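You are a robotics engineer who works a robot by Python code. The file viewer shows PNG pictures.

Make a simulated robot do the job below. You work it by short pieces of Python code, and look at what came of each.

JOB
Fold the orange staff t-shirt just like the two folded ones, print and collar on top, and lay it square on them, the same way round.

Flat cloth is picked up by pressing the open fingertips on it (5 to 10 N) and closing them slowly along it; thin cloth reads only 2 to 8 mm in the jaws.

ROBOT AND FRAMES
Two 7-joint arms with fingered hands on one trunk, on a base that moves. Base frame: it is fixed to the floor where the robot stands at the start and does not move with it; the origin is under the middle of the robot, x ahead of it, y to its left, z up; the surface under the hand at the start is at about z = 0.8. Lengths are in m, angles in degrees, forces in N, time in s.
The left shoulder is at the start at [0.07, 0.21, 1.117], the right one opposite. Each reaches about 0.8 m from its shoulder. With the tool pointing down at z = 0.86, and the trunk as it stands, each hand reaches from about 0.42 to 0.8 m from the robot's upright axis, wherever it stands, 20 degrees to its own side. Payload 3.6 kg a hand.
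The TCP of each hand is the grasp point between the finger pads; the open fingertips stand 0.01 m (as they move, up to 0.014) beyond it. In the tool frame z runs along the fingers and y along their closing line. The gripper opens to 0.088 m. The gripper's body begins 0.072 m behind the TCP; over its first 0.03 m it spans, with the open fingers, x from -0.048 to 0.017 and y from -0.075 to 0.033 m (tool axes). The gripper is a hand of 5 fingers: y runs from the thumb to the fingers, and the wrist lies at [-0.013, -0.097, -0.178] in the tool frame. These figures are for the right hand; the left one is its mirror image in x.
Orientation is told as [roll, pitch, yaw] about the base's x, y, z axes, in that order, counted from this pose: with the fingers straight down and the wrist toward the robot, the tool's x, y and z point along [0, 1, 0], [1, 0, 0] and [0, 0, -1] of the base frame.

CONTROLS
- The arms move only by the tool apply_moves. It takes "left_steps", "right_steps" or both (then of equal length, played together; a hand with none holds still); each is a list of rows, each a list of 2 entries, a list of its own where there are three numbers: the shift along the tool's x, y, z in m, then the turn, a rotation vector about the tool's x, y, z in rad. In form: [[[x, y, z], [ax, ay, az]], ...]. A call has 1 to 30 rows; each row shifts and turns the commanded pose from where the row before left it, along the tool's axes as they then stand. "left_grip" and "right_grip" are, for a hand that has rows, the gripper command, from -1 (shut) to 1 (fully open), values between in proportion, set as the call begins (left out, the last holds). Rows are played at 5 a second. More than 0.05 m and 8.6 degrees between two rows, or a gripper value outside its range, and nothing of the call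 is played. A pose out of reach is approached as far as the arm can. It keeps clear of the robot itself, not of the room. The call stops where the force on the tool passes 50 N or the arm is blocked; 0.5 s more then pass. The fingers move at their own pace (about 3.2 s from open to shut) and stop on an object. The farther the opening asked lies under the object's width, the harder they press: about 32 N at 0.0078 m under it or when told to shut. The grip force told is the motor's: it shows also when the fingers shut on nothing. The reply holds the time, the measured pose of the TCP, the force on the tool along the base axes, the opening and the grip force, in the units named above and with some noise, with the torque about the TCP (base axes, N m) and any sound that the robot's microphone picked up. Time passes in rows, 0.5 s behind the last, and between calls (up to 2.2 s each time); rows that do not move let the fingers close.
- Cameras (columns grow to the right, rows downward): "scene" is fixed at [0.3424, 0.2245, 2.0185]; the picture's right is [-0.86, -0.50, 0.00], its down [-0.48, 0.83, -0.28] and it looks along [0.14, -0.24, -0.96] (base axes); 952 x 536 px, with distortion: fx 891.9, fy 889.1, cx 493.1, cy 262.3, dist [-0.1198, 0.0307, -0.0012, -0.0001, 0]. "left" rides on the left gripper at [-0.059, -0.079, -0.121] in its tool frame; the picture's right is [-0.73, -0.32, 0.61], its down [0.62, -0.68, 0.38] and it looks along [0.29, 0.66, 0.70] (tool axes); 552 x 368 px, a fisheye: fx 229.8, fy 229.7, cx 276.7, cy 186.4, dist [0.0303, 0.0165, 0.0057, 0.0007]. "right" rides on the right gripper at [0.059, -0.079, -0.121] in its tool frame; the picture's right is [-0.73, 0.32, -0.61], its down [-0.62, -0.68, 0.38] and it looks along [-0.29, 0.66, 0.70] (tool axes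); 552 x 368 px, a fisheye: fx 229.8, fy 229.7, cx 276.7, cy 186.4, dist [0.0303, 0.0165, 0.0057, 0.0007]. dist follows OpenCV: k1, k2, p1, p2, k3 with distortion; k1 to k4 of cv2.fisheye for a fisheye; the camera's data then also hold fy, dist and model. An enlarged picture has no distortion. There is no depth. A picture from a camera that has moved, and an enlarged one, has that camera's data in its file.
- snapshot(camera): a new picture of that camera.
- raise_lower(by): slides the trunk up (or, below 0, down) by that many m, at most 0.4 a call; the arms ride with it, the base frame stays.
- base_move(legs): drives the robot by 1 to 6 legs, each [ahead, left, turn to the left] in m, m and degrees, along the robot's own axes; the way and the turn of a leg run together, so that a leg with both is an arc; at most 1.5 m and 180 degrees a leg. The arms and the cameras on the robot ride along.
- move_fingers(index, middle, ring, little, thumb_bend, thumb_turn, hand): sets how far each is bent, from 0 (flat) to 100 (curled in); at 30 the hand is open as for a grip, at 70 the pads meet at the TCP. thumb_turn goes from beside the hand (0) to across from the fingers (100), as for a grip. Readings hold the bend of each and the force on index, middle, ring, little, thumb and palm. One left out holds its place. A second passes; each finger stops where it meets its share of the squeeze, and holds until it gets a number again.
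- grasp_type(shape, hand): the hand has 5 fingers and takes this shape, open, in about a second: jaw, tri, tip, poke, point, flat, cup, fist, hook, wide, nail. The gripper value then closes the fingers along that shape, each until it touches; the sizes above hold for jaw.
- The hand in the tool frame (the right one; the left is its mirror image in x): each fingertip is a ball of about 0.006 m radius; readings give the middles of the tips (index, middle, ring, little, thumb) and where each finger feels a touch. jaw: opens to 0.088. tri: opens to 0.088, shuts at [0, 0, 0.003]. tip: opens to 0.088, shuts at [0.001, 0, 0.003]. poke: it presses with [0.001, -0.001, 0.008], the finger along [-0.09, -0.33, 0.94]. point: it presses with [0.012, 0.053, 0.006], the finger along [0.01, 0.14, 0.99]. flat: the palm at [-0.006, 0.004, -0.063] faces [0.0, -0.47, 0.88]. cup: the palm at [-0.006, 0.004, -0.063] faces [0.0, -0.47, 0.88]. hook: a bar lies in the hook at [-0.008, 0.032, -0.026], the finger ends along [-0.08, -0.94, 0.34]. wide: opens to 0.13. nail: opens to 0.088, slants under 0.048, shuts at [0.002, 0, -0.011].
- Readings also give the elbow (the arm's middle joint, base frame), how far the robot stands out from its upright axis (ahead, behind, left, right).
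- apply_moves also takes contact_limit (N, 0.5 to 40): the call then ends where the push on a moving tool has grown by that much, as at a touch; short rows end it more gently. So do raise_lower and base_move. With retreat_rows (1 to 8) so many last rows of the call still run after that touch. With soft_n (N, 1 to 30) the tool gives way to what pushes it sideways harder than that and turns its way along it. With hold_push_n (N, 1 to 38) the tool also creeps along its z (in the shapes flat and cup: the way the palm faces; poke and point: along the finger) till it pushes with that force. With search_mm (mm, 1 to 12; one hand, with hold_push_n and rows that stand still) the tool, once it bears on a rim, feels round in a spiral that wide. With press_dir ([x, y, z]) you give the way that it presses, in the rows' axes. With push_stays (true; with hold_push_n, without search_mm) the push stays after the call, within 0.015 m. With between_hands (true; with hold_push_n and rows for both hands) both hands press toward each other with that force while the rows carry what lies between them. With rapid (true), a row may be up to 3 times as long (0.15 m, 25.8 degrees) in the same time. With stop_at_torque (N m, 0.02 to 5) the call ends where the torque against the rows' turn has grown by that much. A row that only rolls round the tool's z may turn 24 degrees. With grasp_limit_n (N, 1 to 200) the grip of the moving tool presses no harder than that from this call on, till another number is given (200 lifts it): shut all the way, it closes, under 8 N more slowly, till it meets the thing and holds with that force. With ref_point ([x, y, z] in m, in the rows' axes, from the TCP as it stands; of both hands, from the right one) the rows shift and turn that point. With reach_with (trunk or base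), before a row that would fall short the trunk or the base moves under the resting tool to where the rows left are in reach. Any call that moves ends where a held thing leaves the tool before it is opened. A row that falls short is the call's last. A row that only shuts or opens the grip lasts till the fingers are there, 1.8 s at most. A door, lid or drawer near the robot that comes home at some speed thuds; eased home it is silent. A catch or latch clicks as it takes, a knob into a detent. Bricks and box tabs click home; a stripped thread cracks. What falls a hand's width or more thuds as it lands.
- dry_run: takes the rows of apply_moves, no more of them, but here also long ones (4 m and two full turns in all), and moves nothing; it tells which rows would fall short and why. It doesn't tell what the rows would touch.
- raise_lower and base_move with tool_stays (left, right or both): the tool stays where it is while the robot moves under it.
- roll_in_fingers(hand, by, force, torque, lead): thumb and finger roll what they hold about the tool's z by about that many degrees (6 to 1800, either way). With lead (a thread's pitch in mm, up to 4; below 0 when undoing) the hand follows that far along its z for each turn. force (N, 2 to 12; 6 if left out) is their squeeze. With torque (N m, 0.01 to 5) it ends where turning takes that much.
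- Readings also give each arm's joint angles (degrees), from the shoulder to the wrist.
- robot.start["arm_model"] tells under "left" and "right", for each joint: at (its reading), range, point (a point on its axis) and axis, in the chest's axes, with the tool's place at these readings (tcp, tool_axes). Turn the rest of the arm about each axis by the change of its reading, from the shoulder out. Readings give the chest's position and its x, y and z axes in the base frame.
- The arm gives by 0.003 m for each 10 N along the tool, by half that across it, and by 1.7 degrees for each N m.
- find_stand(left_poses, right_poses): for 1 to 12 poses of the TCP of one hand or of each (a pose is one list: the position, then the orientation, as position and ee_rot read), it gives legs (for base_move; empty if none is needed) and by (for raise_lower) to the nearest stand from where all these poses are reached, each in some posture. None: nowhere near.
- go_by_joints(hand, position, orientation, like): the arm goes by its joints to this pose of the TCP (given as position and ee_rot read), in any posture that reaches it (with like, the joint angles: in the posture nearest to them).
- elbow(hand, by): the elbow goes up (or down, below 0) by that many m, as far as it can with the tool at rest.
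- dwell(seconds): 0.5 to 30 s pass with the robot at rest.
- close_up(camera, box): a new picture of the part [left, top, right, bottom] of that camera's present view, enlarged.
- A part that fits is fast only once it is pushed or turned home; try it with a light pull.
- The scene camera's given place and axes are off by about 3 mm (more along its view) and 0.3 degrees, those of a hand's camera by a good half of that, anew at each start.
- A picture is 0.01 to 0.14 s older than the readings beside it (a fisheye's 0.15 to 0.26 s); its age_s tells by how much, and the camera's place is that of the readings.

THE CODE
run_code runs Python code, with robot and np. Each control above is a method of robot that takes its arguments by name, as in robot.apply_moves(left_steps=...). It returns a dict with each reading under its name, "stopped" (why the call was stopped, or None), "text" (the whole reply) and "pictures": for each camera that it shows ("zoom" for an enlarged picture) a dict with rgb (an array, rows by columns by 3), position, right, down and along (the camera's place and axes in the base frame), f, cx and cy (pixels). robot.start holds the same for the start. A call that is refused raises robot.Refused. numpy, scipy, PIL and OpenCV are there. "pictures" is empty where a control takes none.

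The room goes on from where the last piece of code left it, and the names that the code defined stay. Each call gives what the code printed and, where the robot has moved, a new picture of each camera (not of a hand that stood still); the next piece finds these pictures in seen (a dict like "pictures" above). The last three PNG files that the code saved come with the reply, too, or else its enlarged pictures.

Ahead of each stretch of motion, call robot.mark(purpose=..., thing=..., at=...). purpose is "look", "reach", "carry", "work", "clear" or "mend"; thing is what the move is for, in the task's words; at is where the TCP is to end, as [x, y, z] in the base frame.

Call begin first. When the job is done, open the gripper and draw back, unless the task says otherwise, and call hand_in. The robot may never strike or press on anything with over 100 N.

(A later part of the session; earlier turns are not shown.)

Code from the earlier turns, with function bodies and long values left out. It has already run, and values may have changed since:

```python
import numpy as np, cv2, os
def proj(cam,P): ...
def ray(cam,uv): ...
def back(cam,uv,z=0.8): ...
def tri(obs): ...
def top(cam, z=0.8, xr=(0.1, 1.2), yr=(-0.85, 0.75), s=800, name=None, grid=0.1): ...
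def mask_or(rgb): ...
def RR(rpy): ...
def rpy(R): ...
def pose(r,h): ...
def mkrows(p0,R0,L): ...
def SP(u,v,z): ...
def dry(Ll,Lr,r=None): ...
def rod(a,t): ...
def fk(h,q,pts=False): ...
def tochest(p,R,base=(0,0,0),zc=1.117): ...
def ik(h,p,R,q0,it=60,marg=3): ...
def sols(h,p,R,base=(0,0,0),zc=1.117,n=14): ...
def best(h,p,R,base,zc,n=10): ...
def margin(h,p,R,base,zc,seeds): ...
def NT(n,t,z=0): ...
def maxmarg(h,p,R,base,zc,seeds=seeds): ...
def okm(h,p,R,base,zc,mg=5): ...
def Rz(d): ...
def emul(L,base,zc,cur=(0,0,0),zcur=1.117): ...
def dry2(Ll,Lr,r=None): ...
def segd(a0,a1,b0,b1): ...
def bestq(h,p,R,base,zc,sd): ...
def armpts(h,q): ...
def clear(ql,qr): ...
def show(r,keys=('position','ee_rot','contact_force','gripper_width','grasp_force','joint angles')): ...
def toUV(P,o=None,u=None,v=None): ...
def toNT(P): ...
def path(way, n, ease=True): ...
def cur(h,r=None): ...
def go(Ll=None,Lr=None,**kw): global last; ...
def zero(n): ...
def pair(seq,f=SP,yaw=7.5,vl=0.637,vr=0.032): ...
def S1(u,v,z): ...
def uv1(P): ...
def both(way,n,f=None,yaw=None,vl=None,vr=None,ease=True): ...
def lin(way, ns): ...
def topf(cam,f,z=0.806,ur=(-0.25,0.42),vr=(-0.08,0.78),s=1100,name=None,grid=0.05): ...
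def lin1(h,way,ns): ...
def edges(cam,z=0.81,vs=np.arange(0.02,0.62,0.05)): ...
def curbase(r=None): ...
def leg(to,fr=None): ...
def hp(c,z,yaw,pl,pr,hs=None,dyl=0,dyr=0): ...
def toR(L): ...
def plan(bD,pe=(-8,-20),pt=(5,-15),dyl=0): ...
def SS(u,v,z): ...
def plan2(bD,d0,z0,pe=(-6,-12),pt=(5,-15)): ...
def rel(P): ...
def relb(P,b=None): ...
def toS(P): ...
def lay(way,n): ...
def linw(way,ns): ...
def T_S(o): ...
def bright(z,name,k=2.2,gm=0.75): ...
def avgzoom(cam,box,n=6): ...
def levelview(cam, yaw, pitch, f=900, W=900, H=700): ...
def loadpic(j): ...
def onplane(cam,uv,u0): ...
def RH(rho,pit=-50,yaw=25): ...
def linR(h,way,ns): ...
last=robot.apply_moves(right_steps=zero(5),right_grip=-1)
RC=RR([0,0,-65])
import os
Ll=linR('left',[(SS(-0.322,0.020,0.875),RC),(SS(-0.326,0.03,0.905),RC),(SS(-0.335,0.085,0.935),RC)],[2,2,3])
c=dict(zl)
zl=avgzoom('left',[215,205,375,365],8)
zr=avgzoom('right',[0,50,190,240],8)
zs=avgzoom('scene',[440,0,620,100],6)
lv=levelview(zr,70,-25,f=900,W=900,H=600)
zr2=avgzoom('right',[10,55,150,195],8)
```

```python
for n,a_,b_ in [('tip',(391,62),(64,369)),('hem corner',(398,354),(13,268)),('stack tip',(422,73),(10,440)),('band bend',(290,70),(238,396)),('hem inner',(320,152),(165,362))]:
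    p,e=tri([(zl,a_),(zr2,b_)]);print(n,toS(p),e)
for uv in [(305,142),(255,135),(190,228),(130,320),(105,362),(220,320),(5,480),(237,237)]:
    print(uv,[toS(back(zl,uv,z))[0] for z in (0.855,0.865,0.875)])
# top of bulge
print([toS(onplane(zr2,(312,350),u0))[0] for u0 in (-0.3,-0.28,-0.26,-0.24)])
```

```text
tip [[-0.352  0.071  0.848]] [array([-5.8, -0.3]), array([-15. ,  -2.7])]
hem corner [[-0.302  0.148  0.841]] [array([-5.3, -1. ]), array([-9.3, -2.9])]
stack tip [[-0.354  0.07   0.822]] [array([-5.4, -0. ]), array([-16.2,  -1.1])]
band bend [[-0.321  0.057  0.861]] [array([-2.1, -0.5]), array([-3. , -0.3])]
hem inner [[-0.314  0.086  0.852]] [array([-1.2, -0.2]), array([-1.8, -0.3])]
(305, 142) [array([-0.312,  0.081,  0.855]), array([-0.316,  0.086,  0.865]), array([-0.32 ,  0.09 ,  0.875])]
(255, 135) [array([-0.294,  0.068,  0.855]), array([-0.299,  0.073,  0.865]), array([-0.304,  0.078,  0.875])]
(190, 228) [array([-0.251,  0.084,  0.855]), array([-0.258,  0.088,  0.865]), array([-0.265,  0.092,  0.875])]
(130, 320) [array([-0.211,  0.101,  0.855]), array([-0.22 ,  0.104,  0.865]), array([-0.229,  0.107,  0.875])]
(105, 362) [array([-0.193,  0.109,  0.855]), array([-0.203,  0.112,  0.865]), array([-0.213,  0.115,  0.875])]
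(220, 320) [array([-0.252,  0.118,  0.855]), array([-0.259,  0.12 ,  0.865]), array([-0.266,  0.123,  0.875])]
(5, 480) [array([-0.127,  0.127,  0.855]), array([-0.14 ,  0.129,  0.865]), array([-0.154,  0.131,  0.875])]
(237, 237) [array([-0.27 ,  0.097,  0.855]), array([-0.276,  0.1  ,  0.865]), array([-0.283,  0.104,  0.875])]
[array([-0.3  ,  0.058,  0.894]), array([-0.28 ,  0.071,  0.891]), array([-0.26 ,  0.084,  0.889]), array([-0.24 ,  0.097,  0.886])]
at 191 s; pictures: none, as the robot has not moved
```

```python
robot.mark(purpose="mend",thing="orange staff t-shirt (take the left collar end)",at=[float(x) for x in SS(-0.336,0.072,0.851)])
Ll=linR('left',[(SS(-0.337,0.070,0.885),RC)],[3])
go(Ll,None)
f0=np.array(last['left_contact_force'])
Ll=linR('left',[(SS(-0.337,0.070,0.850),RC)],[7])
go(Ll,None,contact_limit=4.5)
print(toS(cur('left')[0]),last['left_finger forces'])
zl=avgzoom('left',[200,150,400,350],6)
zr2=avgzoom('right',[10,55,170,215],6)
bright(zl,'l.png',1.5);bright(zr2,'r.png',1.8)
```

```text
t 192.5 stopped: None base [0.2005, -0.3749, -0.3] chest [0.204, -0.3782, 1.1991]
  left [0.5805, -0.5156, 0.8851] [0.0, 0.0, -65.0] [-1.3, 0.2, 0.2] 0.0479 0.1 [62.4, 13.0, -88.4, 108.1, 43.3, -61.6, 33.6]
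  right [0.6728, -0.6608, 0.8707] [0.3, -40.0, 25.0] [1.1, -1.5, 0.3] 0.0 32.2 [-11.5, 68.2, -24.1, 111.9, -93.1, -10.9, 149.1]
t 194.5 stopped: None base [0.2005, -0.3749, -0.3] chest [0.2038, -0.3782, 1.2]
  left [0.5796, -0.5159, 0.8503] [0.0, -0.1, -65.0] [-0.7, 0.5, 0.8] 0.0479 0.0 [59.6, 12.9, -91.4, 104.7, 39.7, -57.4, 33.5]
  right [0.6727, -0.6607, 0.8707] [0.3, -40.0, 25.0] [1.4, -1.7, 0.2] 0.0 31.5 [-11.3, 68.2, -24.3, 111.8, -93.6, -11.0, 149.5]
[[-0.337  0.072  0.85 ]] [0.0, 0.0, 0.0, 0.0, 0.0, 0.0]
at 195 s; pictures: scene, left, l.png, r.png
```

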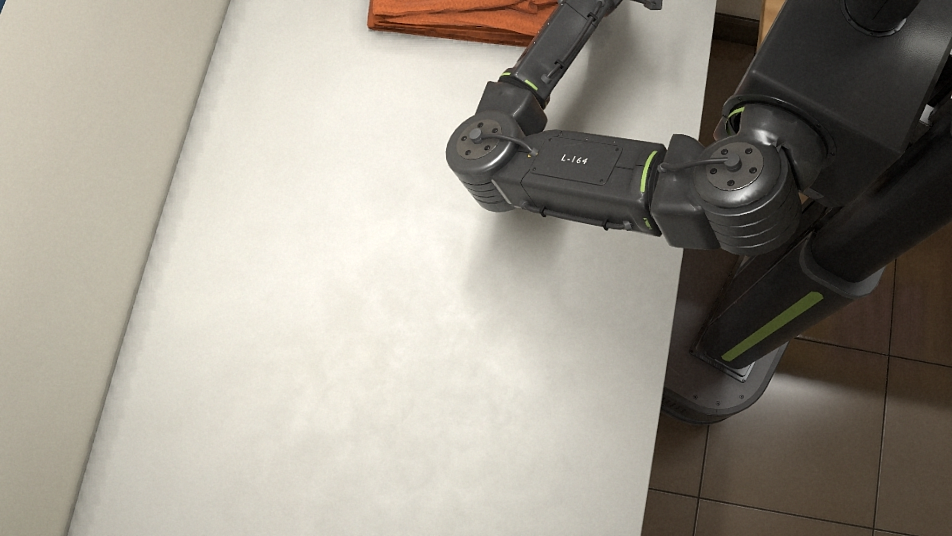

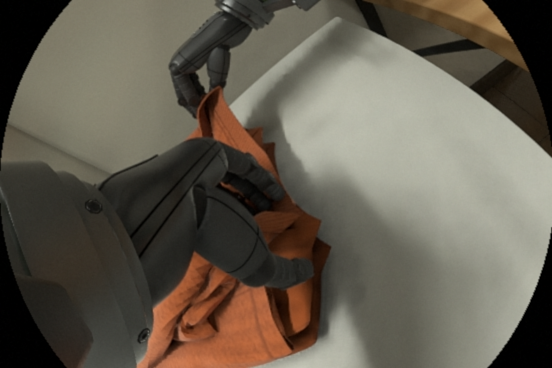

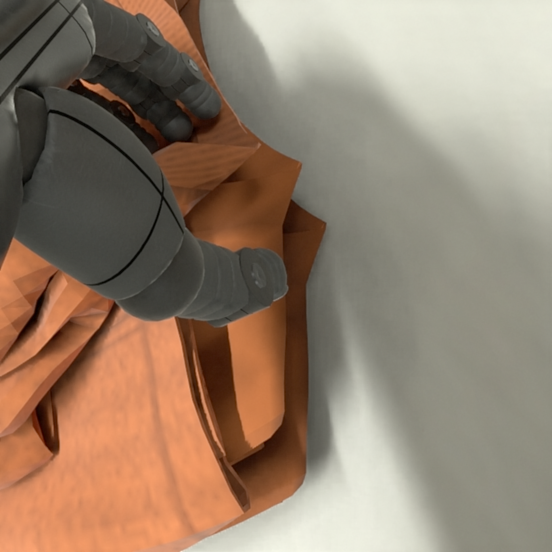

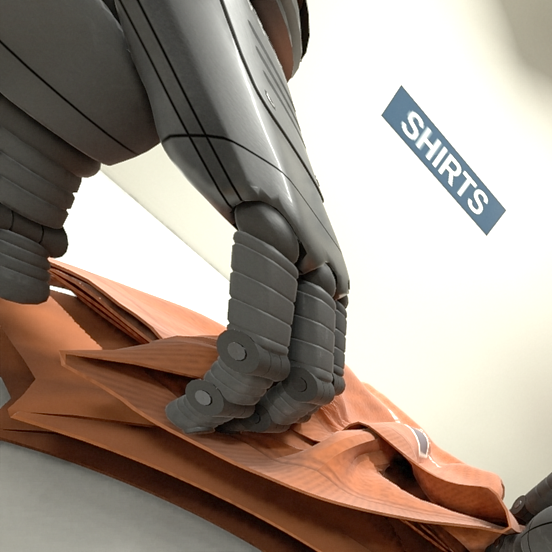

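```python
Ll=linR('left',[(SS(-0.336,0.070,0.8485),RC),(SS(-0.336,0.072,0.8485),RC)],[2,8])
Lr=linR('right',[(SS(-0.314,-0.098,0.871),RH(0,-40,25)),(SS(-0.314,-0.084,0.872),RH(0,-40,25))],[2,8])
go(Ll,Lr,left_grip=-1)
print(toS(cur('left')[0]),toS(cur('right')[0]),last['left_finger forces'],last['left_fingertips'],last['left_bend'])
zl=avgzoom('left',[200,150,400,350],6)
zr2=avgzoom('right',[10,55,190,235],6)
bright(zl,'l.png',1.5);bright(zr2,'r.png',1.8)
```

```text
t 197.2 stopped: None base [0.2005, -0.3749, -0.3] chest [0.2036, -0.3785, 1.2]
  left [0.5805, -0.5151, 0.851] [-0.1, 0.0, -65.1] [0.6, -3.4, 6.7] 0.0 0.1 [59.7, 13.1, -91.3, 104.6, 40.2, -57.3, 33.2]
  right [0.6658, -0.6456, 0.8723] [-0.2, -40.1, 25.3] [1.9, -2.2, -0.4] 0.0 32.2 [-12.3, 67.1, -24.3, 114.7, -79.6, -11.6, 133.5]
[[-0.336  0.073  0.851]] [[-0.314 -0.082  0.872]] [0.1, 0.0, 0.0, 0.1, 0.0, 0.0] [[-0.006, 0.0065, 0.0043], [0.0092, 0.001, 0.0039], [0.0239, -0.0008, 0.0004], [0.0362, 0.0002, -0.0098], [-0.0005, -0.0097, 0.0036]] [68.0, 71.0, 72.0, 72.0, 70.0, 100.0]
at 199 s; pictures: scene, right, left, l.png, r.png
```

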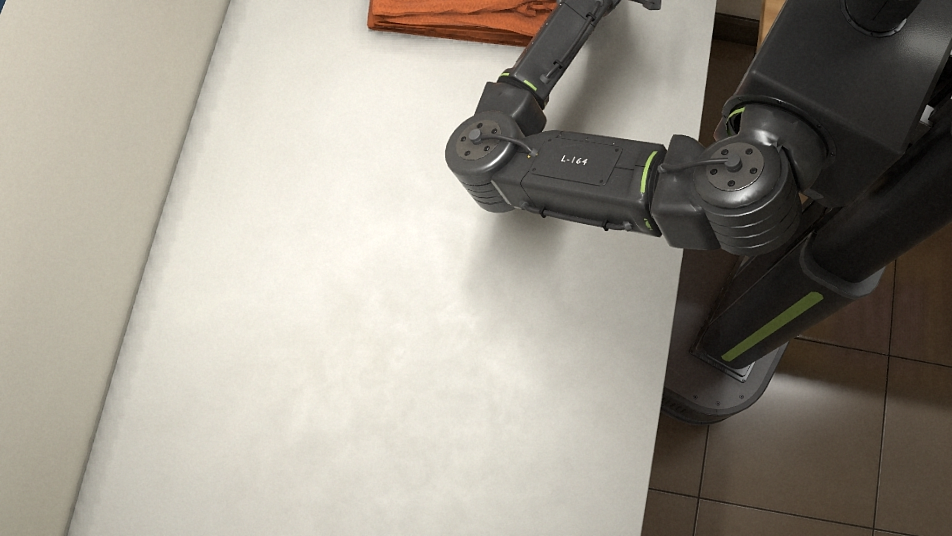

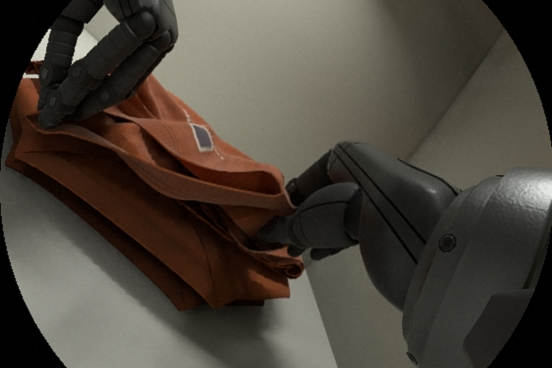

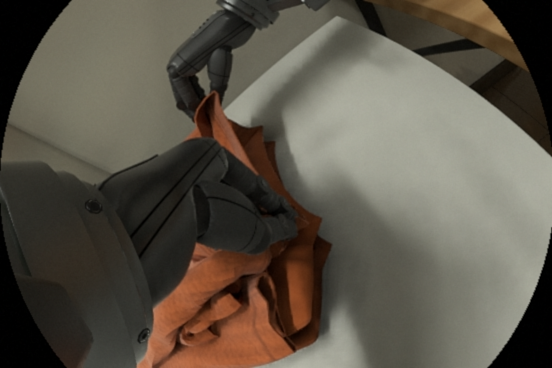

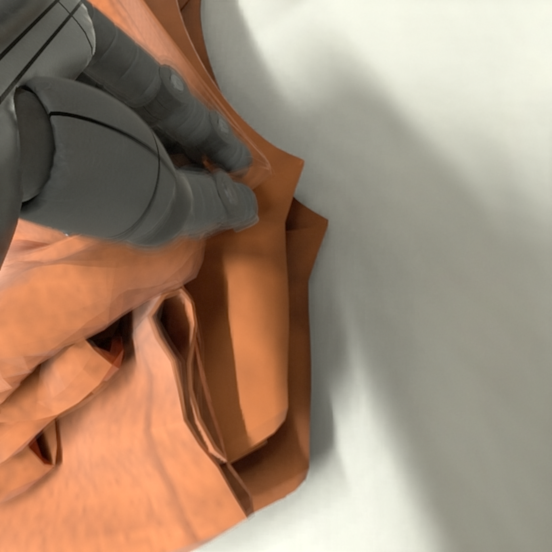

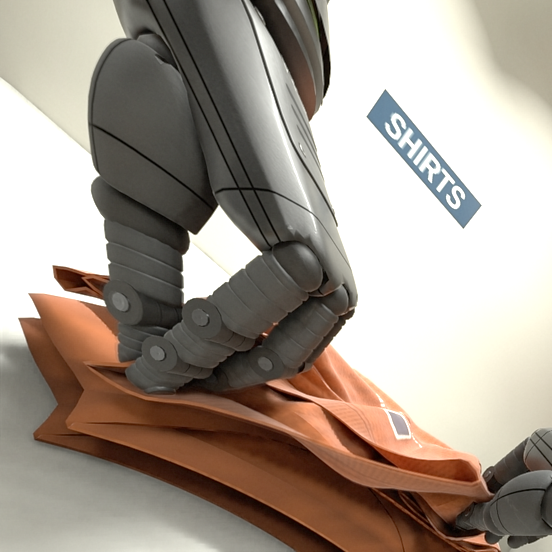

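```python
zl=avgzoom('left',[230,170,350,290],6)
zr2=avgzoom('right',[10,70,130,190],6)
bright(zl,'l.png',1.7);bright(zr2,'r.png',2.0)
zl3=avgzoom('left',[150,150,370,368],6);bright(zl3,'t.png',1.6)
```

```text
at 199 s; pictures: l.png, r.png, t.png
```

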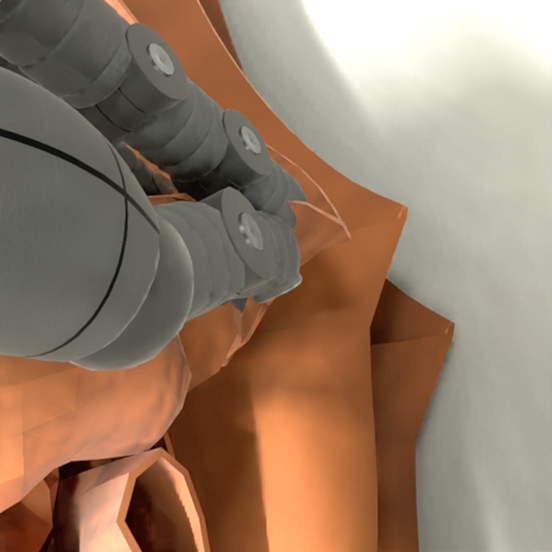

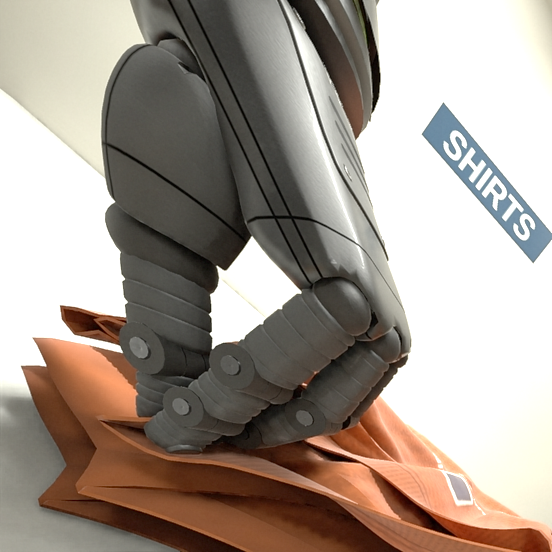

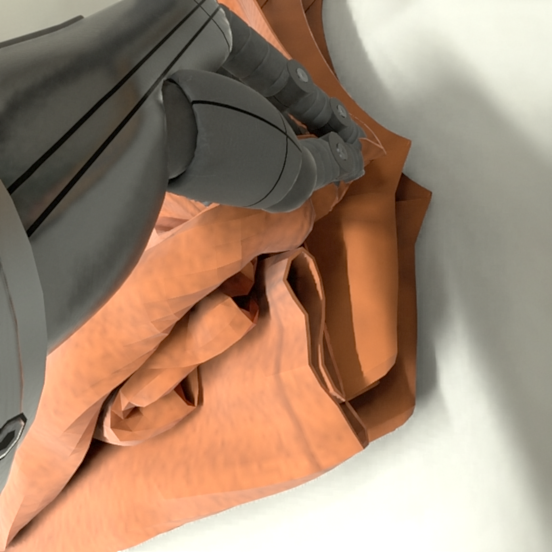

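```python
robot.mark(purpose="mend",thing="orange staff t-shirt (lay the left shoulder out)",at=[float(x) for x in SS(-0.30,0.145,0.905)])
Ll=linR('left',[(SS(-0.334,0.074,0.868),RC),(SS(-0.322,0.090,0.895),RC)],[3,3])
Lr=linR('right',[(SS(-0.313,-0.080,0.874),RH(0,-40,25)),(SS(-0.308,-0.064,0.880),RH(0,-40,25))],[3,3])
go(Ll,Lr)
print(toS(cur('left')[0]),toS(cur('right')[0]),last['left_finger forces'],last['left_fingertips'],last['left_bend'])
zl3=avgzoom('left',[150,150,370,368],6);bright(zl3,'l.png',1.6)
zr2=avgzoom('right',[10,40,190,220],6);bright(zr2,'r.png',2.0)
```

```text
t 200.7 stopped: None base [0.2005, -0.3749, -0.3] chest [0.204, -0.3779, 1.2]
  left [0.5846, -0.4908, 0.8928] [-0.1, 0.1, -65.0] [0.0, -0.2, 0.3] 0.0 32.0 [63.6, 17.6, -88.1, 111.6, 45.4, -61.2, 32.7]
  right [0.6635, -0.6256, 0.8799] [-0.1, -40.0, 24.6] [0.9, -1.9, -0.2] 0.0 31.7 [-6.9, 69.1, -31.8, 118.4, -64.0, -16.7, 119.2]
[[-0.322  0.093  0.893]] [[-0.308 -0.063  0.88 ]] [0.0, 0.0, 0.1, 0.1, 0.0, 0.0] [[-0.006, 0.0062, 0.005], [0.0084, -0.0016, 0.0033], [0.0239, -0.0008, 0.0004], [0.0362, 0.0002, -0.0098], [-0.0027, -0.0016, 0.002]] [65.0, 72.0, 72.0, 72.0, 71.0, 100.0]
at 201 s; pictures: scene, right, left, l.png, r.png
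```

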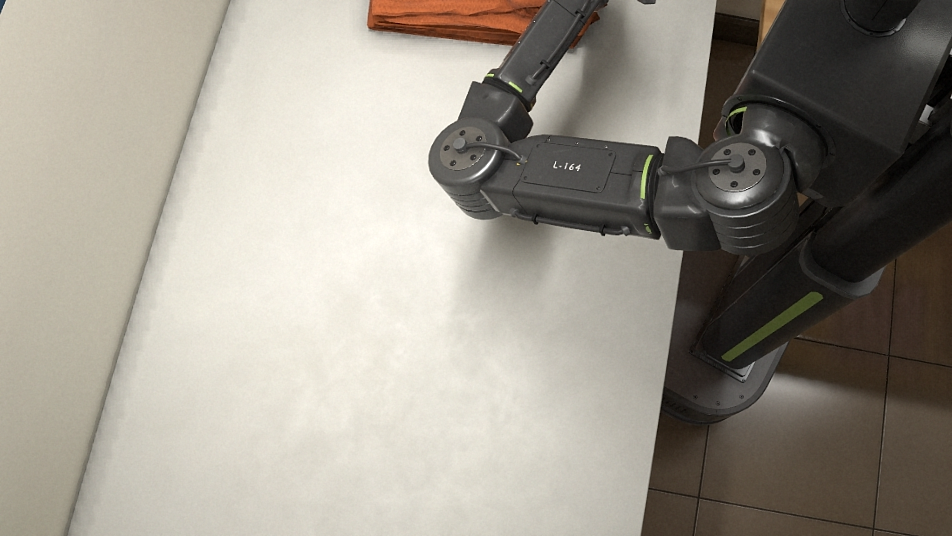

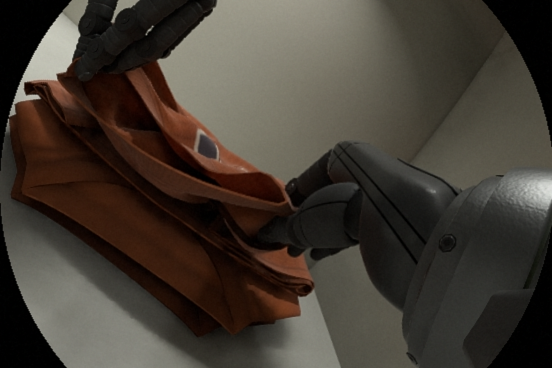

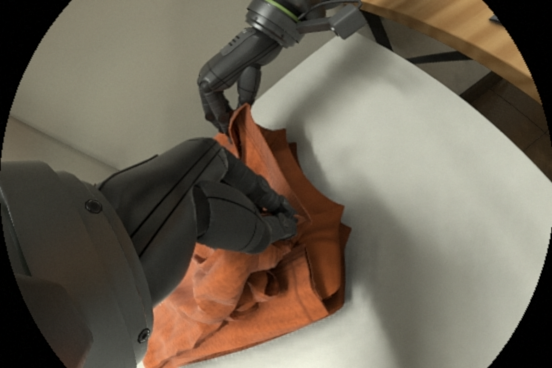

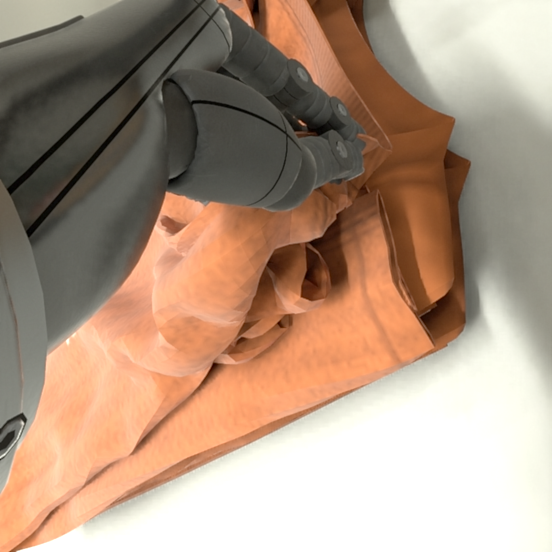

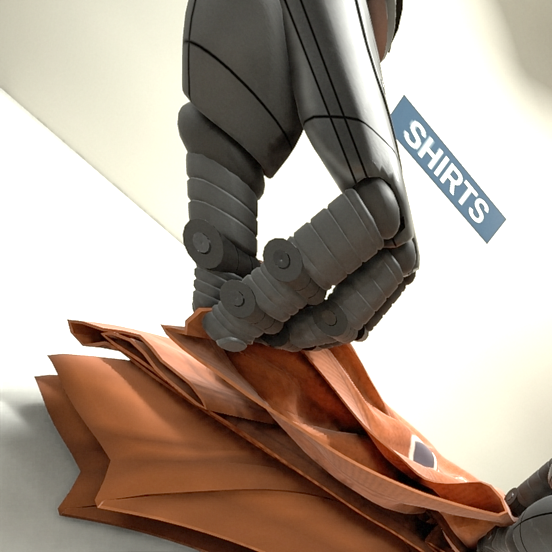

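```python
Ll=linR('left',[(SS(-0.298,0.120,0.908),RC),(SS(-0.274,0.143,0.912),RC)],[3,3])
Lr=linR('right',[(SS(-0.299,-0.042,0.882),RH(0,-40,25)),(SS(-0.290,-0.021,0.884),RH(0,-40,25))],[3,3])
print(dry2(Ll,Lr))
go(Ll,Lr)
print(toS(cur('left')[0]),toS(cur('right')[0]),last['left_finger forces'],last['left_fingertips'],last['left_bend'])
zl3=avgzoom('left',[130,130,370,368],6);bright(zl3,'l.png',1.6)
zr2=avgzoom('right',[10,40,210,240],6);bright(zr2,'r.png',2.0)
zs=avgzoom('scene',[350,0,630,130],4);bright(zs,'s.png',1.4)
```

```text
every row is in reach
t 202.5 stopped: None base [0.2005, -0.3749, -0.3] chest [0.2041, -0.3774, 1.2]
  left [0.6058, -0.4229, 0.9119] [-0.2, 0.1, -64.6] [-0.3, -0.4, 0.7] 0.0 32.2 [65.7, 30.2, -85.3, 117.9, 52.6, -58.8, 26.0]
  right [0.6603, -0.5783, 0.884] [0.0, -40.0, 25.1] [1.0, -1.8, -0.5] 0.0 32.2 [3.0, 66.3, -43.3, 122.6, -48.3, -23.1, 101.2]
[[-0.274  0.145  0.912]] [[-0.291 -0.018  0.884]] [0.1, 0.1, 0.1, 0.0, 0.0, 0.0] [[-0.006, 0.0062, 0.005], [0.0084, -0.0016, 0.0033], [0.0239, -0.0008, 0.0004], [0.0362, 0.0002, -0.0098], [-0.0015, -0.0008, 0.0016]] [65.0, 72.0, 72.0, 72.0, 71.0, 100.0]
at 203 s; pictures: scene, right, left, l.png, r.png, s.png
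```

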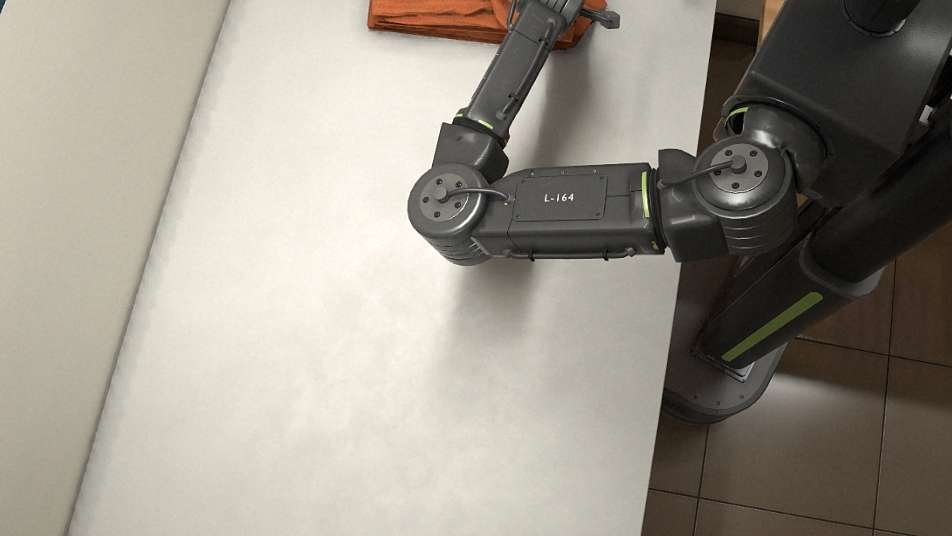

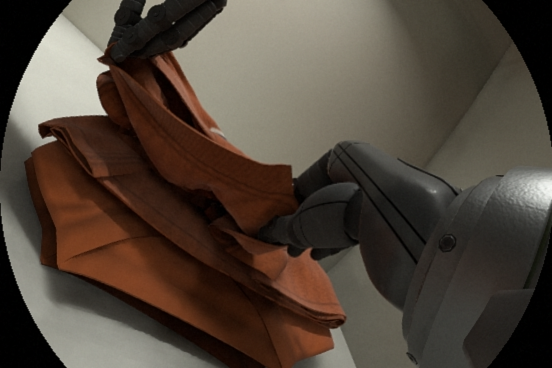

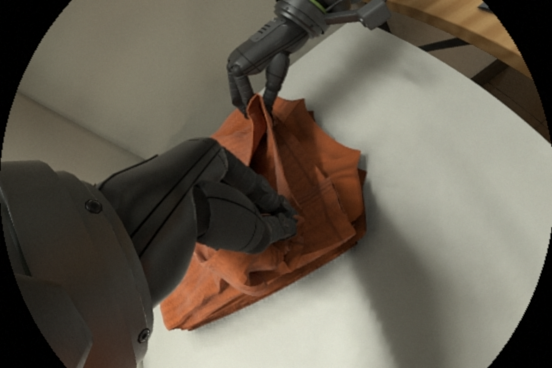

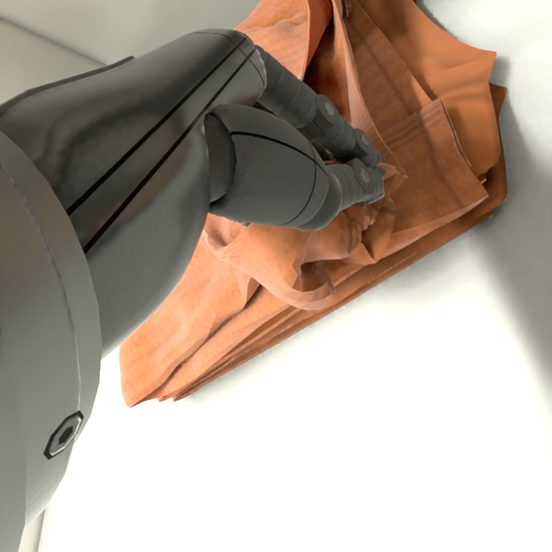

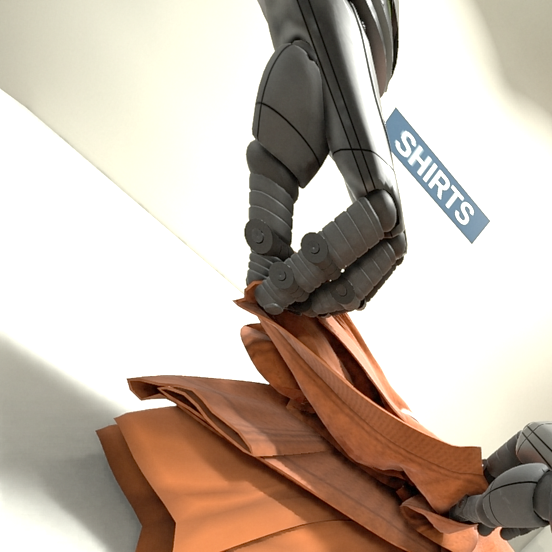

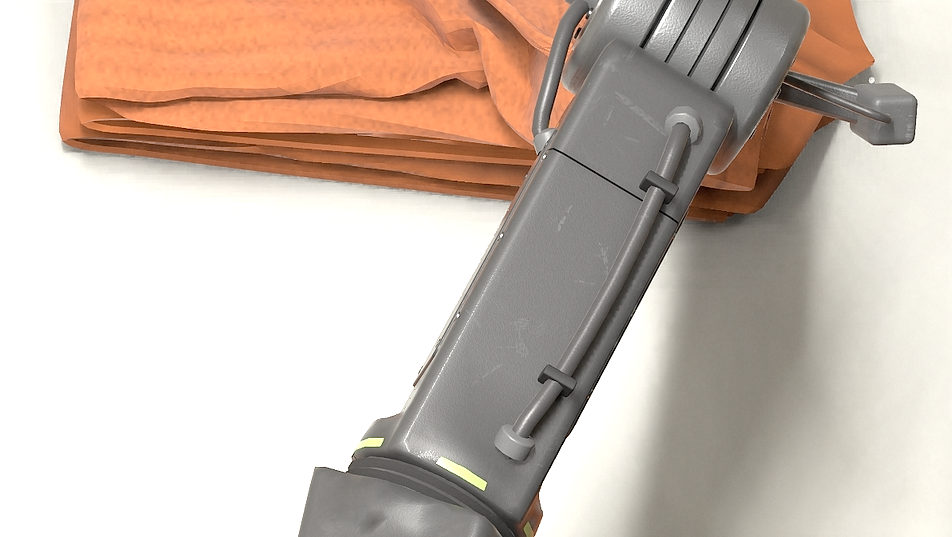

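```python
zl=avgzoom('left',[200,190,320,310],8);bright(zl,'l.png',1.9)
zr2=avgzoom('right',[60,45,180,165],8);bright(zr2,'r.png',2.4)
zl3=avgzoom('left',[140,90,380,340],6)
c=dict(zl3);c['rgb']=(np.clip(zl3['rgb']/255*1.5,0,1)**0.75*255).astype(np.uint8)
topf(c,SS,0.86,(-0.40,0.05),(-0.2,0.2),1800,'t.png')
```

```text
at 203 s; pictures: l.png, r.png, t.png
```

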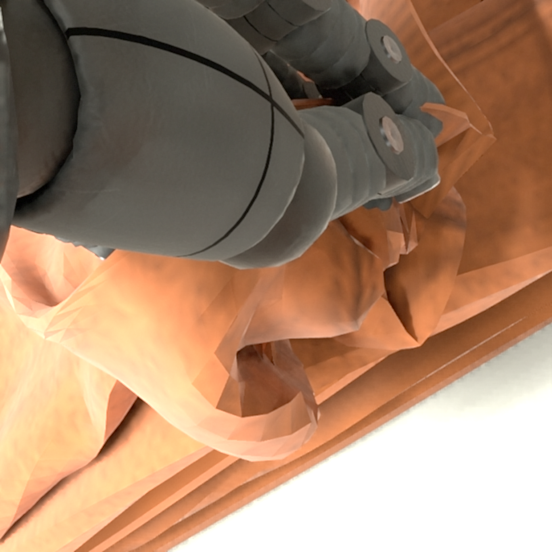

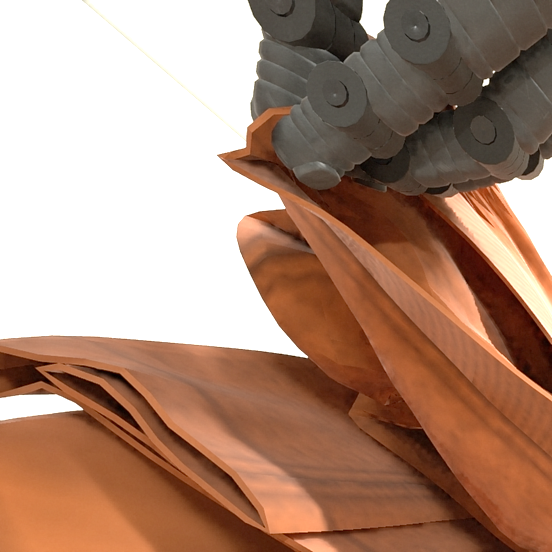

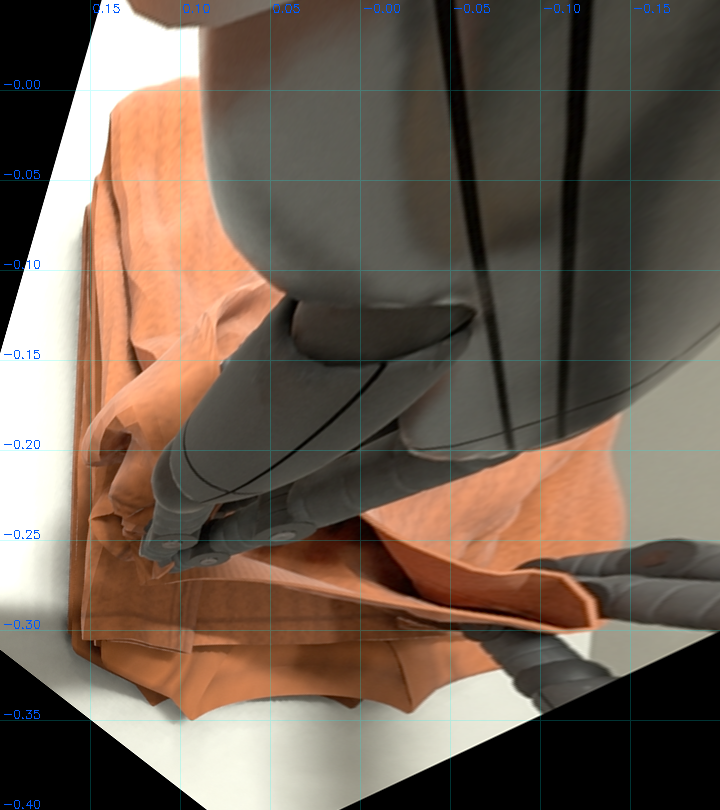

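```python
for n,a_,b_ in [('tip',(494,138),(219,156)),('loop',(415,345),(243,220)),('loop2',(463,220),(300,350)),('loop3',(450,290),(250,275)),('loop4',(385,275),(285,212)),('roll',(315,420),(243,220))]:
    p,e=tri([(zl,a_),(zr2,b_)]);print(n,toS(p),e)
lv=levelview(zr2,58,-8,f=1500,W=700,H=600);bright(lv,'t.png',2.4)
zs=avgzoom('scene',[470,0,570,56],6);bright(zs,'s.png',1.6)
```

```text
tip [[-0.287  0.144  0.896]] [array([-1.9, -0.7]), array([-2.4, -0.6])]
loop [[-0.249  0.161  0.879]] [array([1.6, 0.5]), array([1.7, 0.2])]
loop2 [[-0.258  0.133  0.86 ]] [array([-14.2,  -5.4]), array([-16.1,  -1.2])]
loop3 [[-0.254  0.15   0.869]] [array([-3.6, -1.4]), array([-4. , -0.5])]
loop4 [[-0.254  0.151  0.889]] [array([2.8, 1. ]), array([2.9, 0.4])]
roll [[-0.229  0.168  0.879]] [array([36.3, 12.7]), array([33.4,  3.3])]
at 203 s; pictures: t.png, s.png
```

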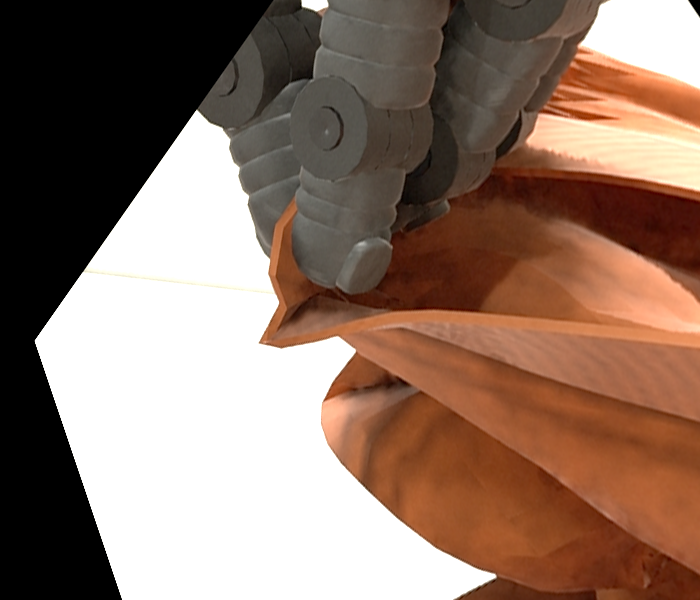

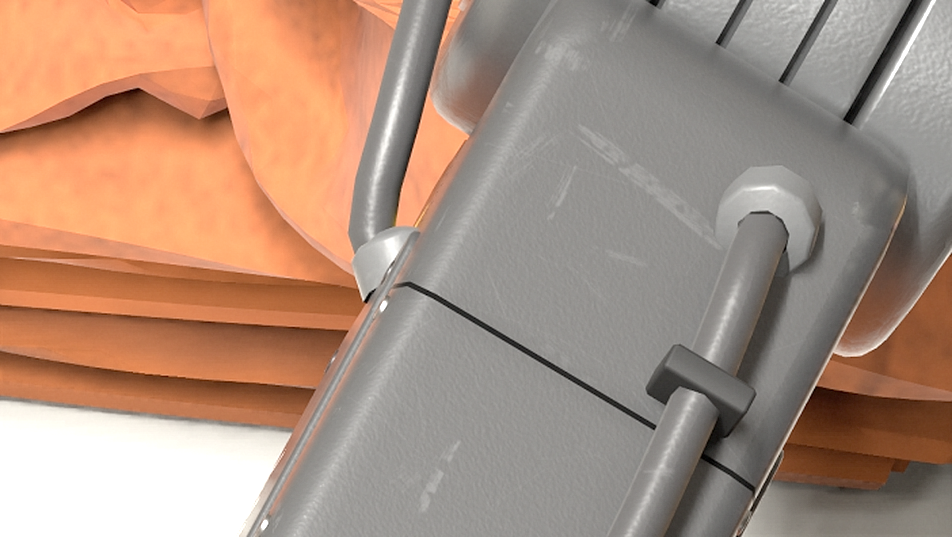

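```python
robot.mark(purpose="mend",thing="orange staff t-shirt (collar back square on the stack)",at=[float(x) for x in SS(-0.337,0.068,0.866)])
R0=RH(0,-40,25)
Ll=linR('left',[(SS(-0.288,0.130,0.888),RC),(SS(-0.315,0.102,0.876),RC),(SS(-0.335,0.072,0.872),RC)],[3,3,3])
Lr=linR('right',[(SS(-0.297,-0.038,0.884),R0),(SS(-0.307,-0.066,0.880),R0),(SS(-0.314,-0.098,0.875),R0)],[3,3,3])
print(dry2(Ll,Lr))
go(Ll,Lr)
print(toS(cur('left')[0]),toS(cur('right')[0]))
zl3=avgzoom('left',[130,130,370,368],6);bright(zl3,'l.png',1.6)
zr2=avgzoom('right',[10,55,210,255],6);bright(zr2,'r.png',2.0)
zs=avgzoom('scene',[350,0,630,130],4);bright(zs,'s.png',1.4)
```

```text
every row is in reach
t 205.0 stopped: None base [0.2005, -0.3749, -0.3] chest [0.204, -0.3781, 1.1993]
  left [0.581, -0.513, 0.872] [0.3, 0.0, -65.1] [-0.9, 0.6, 0.7] 0.0 32.0 [61.0, 13.4, -89.2, 107.2, 41.7, -60.5, 33.0]
  right [0.6726, -0.6586, 0.8747] [0.1, -40.0, 25.1] [1.5, -1.3, -0.4] 0.0 31.4 [-13.7, 66.6, -20.3, 112.9, -89.6, -8.7, 144.3]
[[-0.335  0.074  0.872]] [[-0.313 -0.096  0.875]]
at 205 s; pictures: scene, right, left, l.png, r.png, s.png
```

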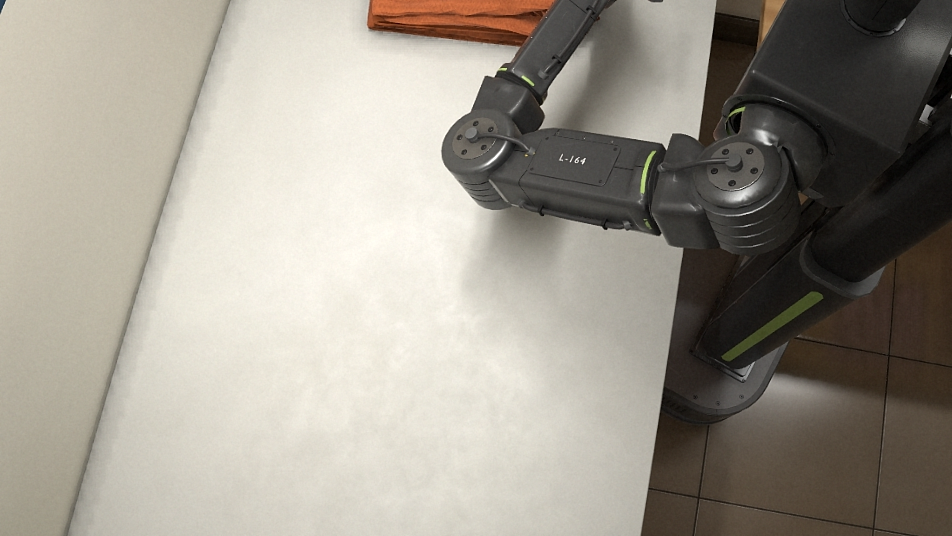

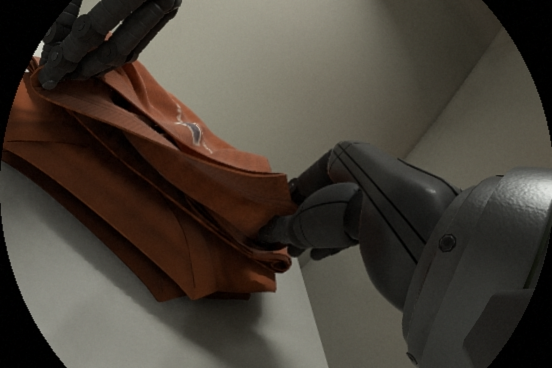

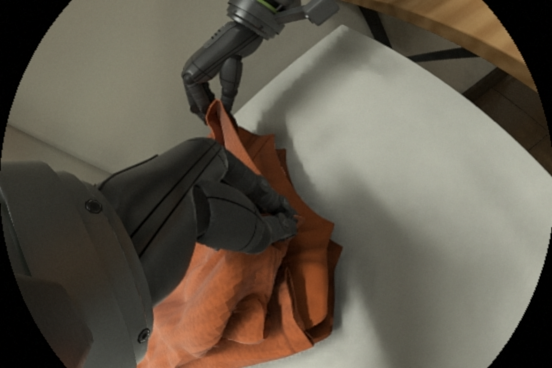

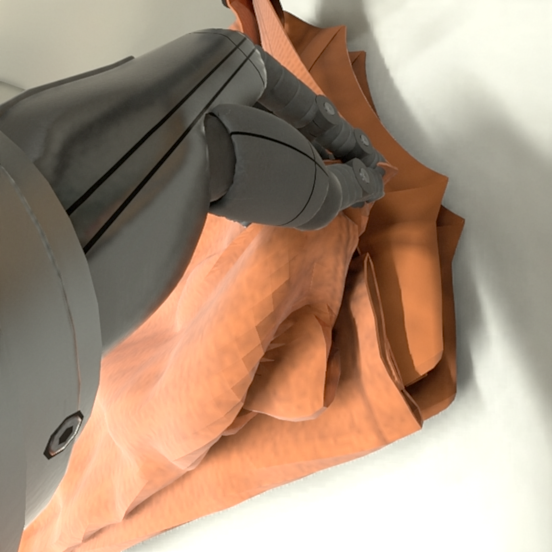

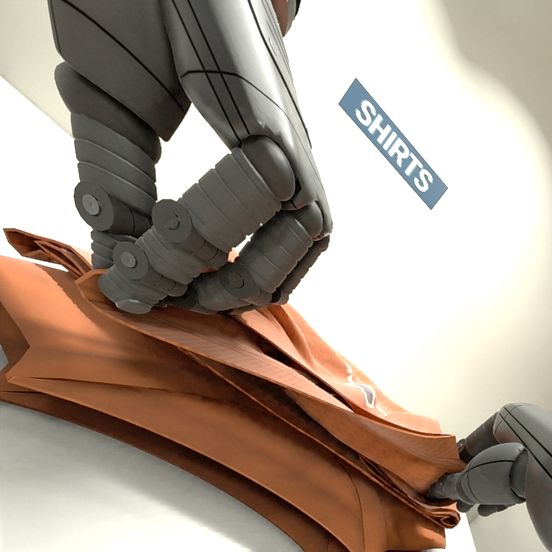

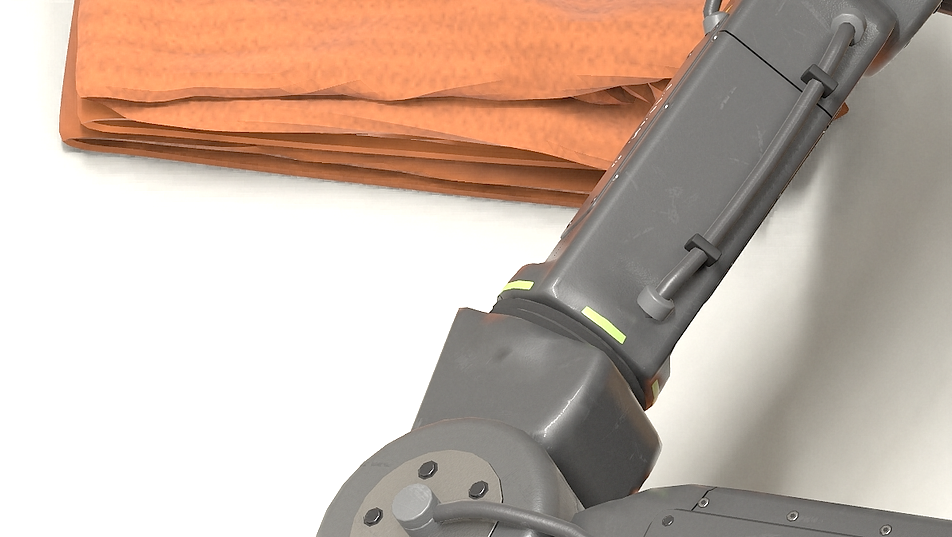

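```python
cl=robot.snapshot(camera='left')['pictures']['left']
c=dict(cl);c['rgb']=(np.clip(cl['rgb']/255*1.5,0,1)**0.75*255).astype(np.uint8)
topf(c,SS,0.862,(-0.40,0.05),(-0.2,0.2),1800,'t.png')
zl=avgzoom('left',[200,220,330,350],8);bright(zl,'l.png',1.9)
```

```text
at 205 s; pictures: t.png, l.png
```

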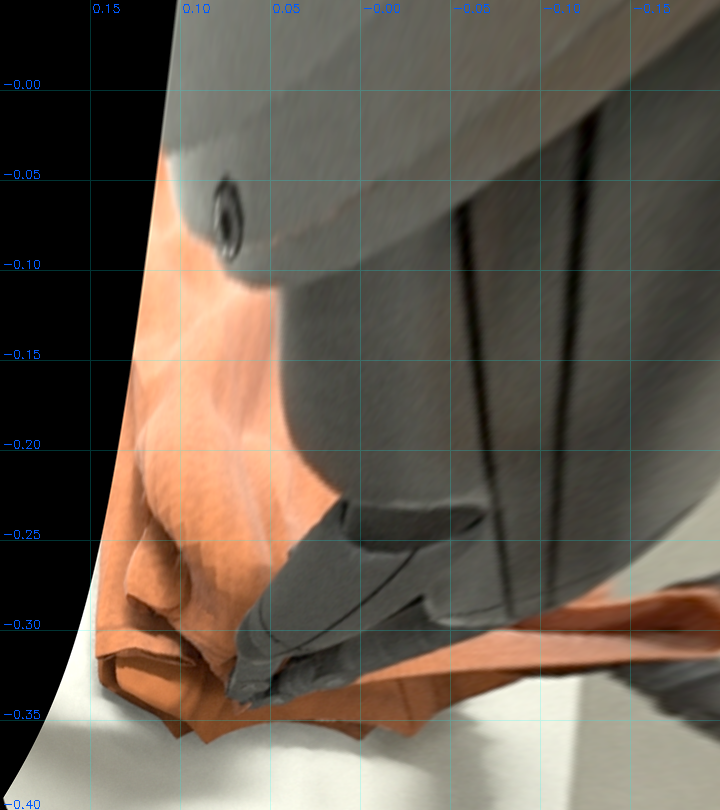

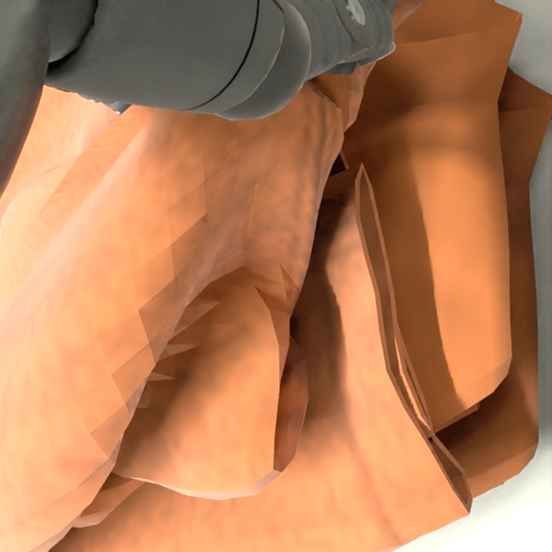

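```python
Ll=linR('left',[(SS(-0.339,0.073,0.860),RC)],[3])
Lr=linR('right',[(SS(-0.317,-0.099,0.870),R0)],[3])
go(Ll,Lr)
robot.mark(purpose="clear",thing="orange staff t-shirt (left collar end)",at=[float(x) for x in SS(-0.33,0.16,1.04)])
Ll=linR('left',[(SS(-0.339,0.073,0.860),RC),(SS(-0.339,0.056,0.862),RC),(SS(-0.340,0.052,0.905),RC),(SS(-0.345,0.075,0.97),RC),(SS(-0.335,0.16,1.04),RR([0,0,-55]))],[1,6,3,3,4])
go(Ll,None,left_grip=0.04/0.044-1)
print(toS(cur('left')[0]),toS(cur('right')[0]))
zl3=avgzoom('left',[170,130,400,360],6);bright(zl3,'l.png',1.6)
zr2=avgzoom('right',[10,55,310,355],6);bright(zr2,'r.png',2.0)
c=dict(zl3);c['rgb']=(np.clip(zl3['rgb']/255*1.5,0,1)**0.75*255).astype(np.uint8)
topf(c,SS,0.86,(-0.40,0.05),(-0.2,0.2),1800,'t.png')
```

```text
t 206.2 stopped: None base [0.2005, -0.3749, -0.3] chest [0.2039, -0.3781, 1.1993]
  left [0.5769, -0.5142, 0.8602] [0.3, -0.1, -65.1] [-1.1, 0.6, 0.8] 0.0 32.5 [59.5, 13.2, -90.0, 106.6, 39.9, -59.7, 33.3]
  right [0.6693, -0.661, 0.8698] [0.0, -40.0, 25.1] [1.5, -0.9, 0.1] 0.0 32.5 [-13.8, 67.4, -21.7, 112.3, -94.1, -10.3, 148.9]
t 210.2 stopped: None base [0.2005, -0.3749, -0.3] chest [0.2039, -0.3777, 1.198]
  left [0.5443, -0.4333, 1.0394] [-0.2, 0.1, -55.2] [-1.1, 0.6, -0.5] 0.041 0.1 [94.2, 26.3, -89.3, 134.1, 63.4, -68.1, 59.6]
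  right [0.6693, -0.6608, 0.8699] [0.0, -40.0, 25.1] [1.7, -1.4, 0.5] 0.0 31.8 [-14.0, 67.4, -21.3, 112.5, -93.7, -10.2, 148.7]
[[-0.334  0.162  1.039]] [[-0.317 -0.097  0.87 ]]
at 210 s; pictures: scene, right, left, l.png, r.png, t.png
```

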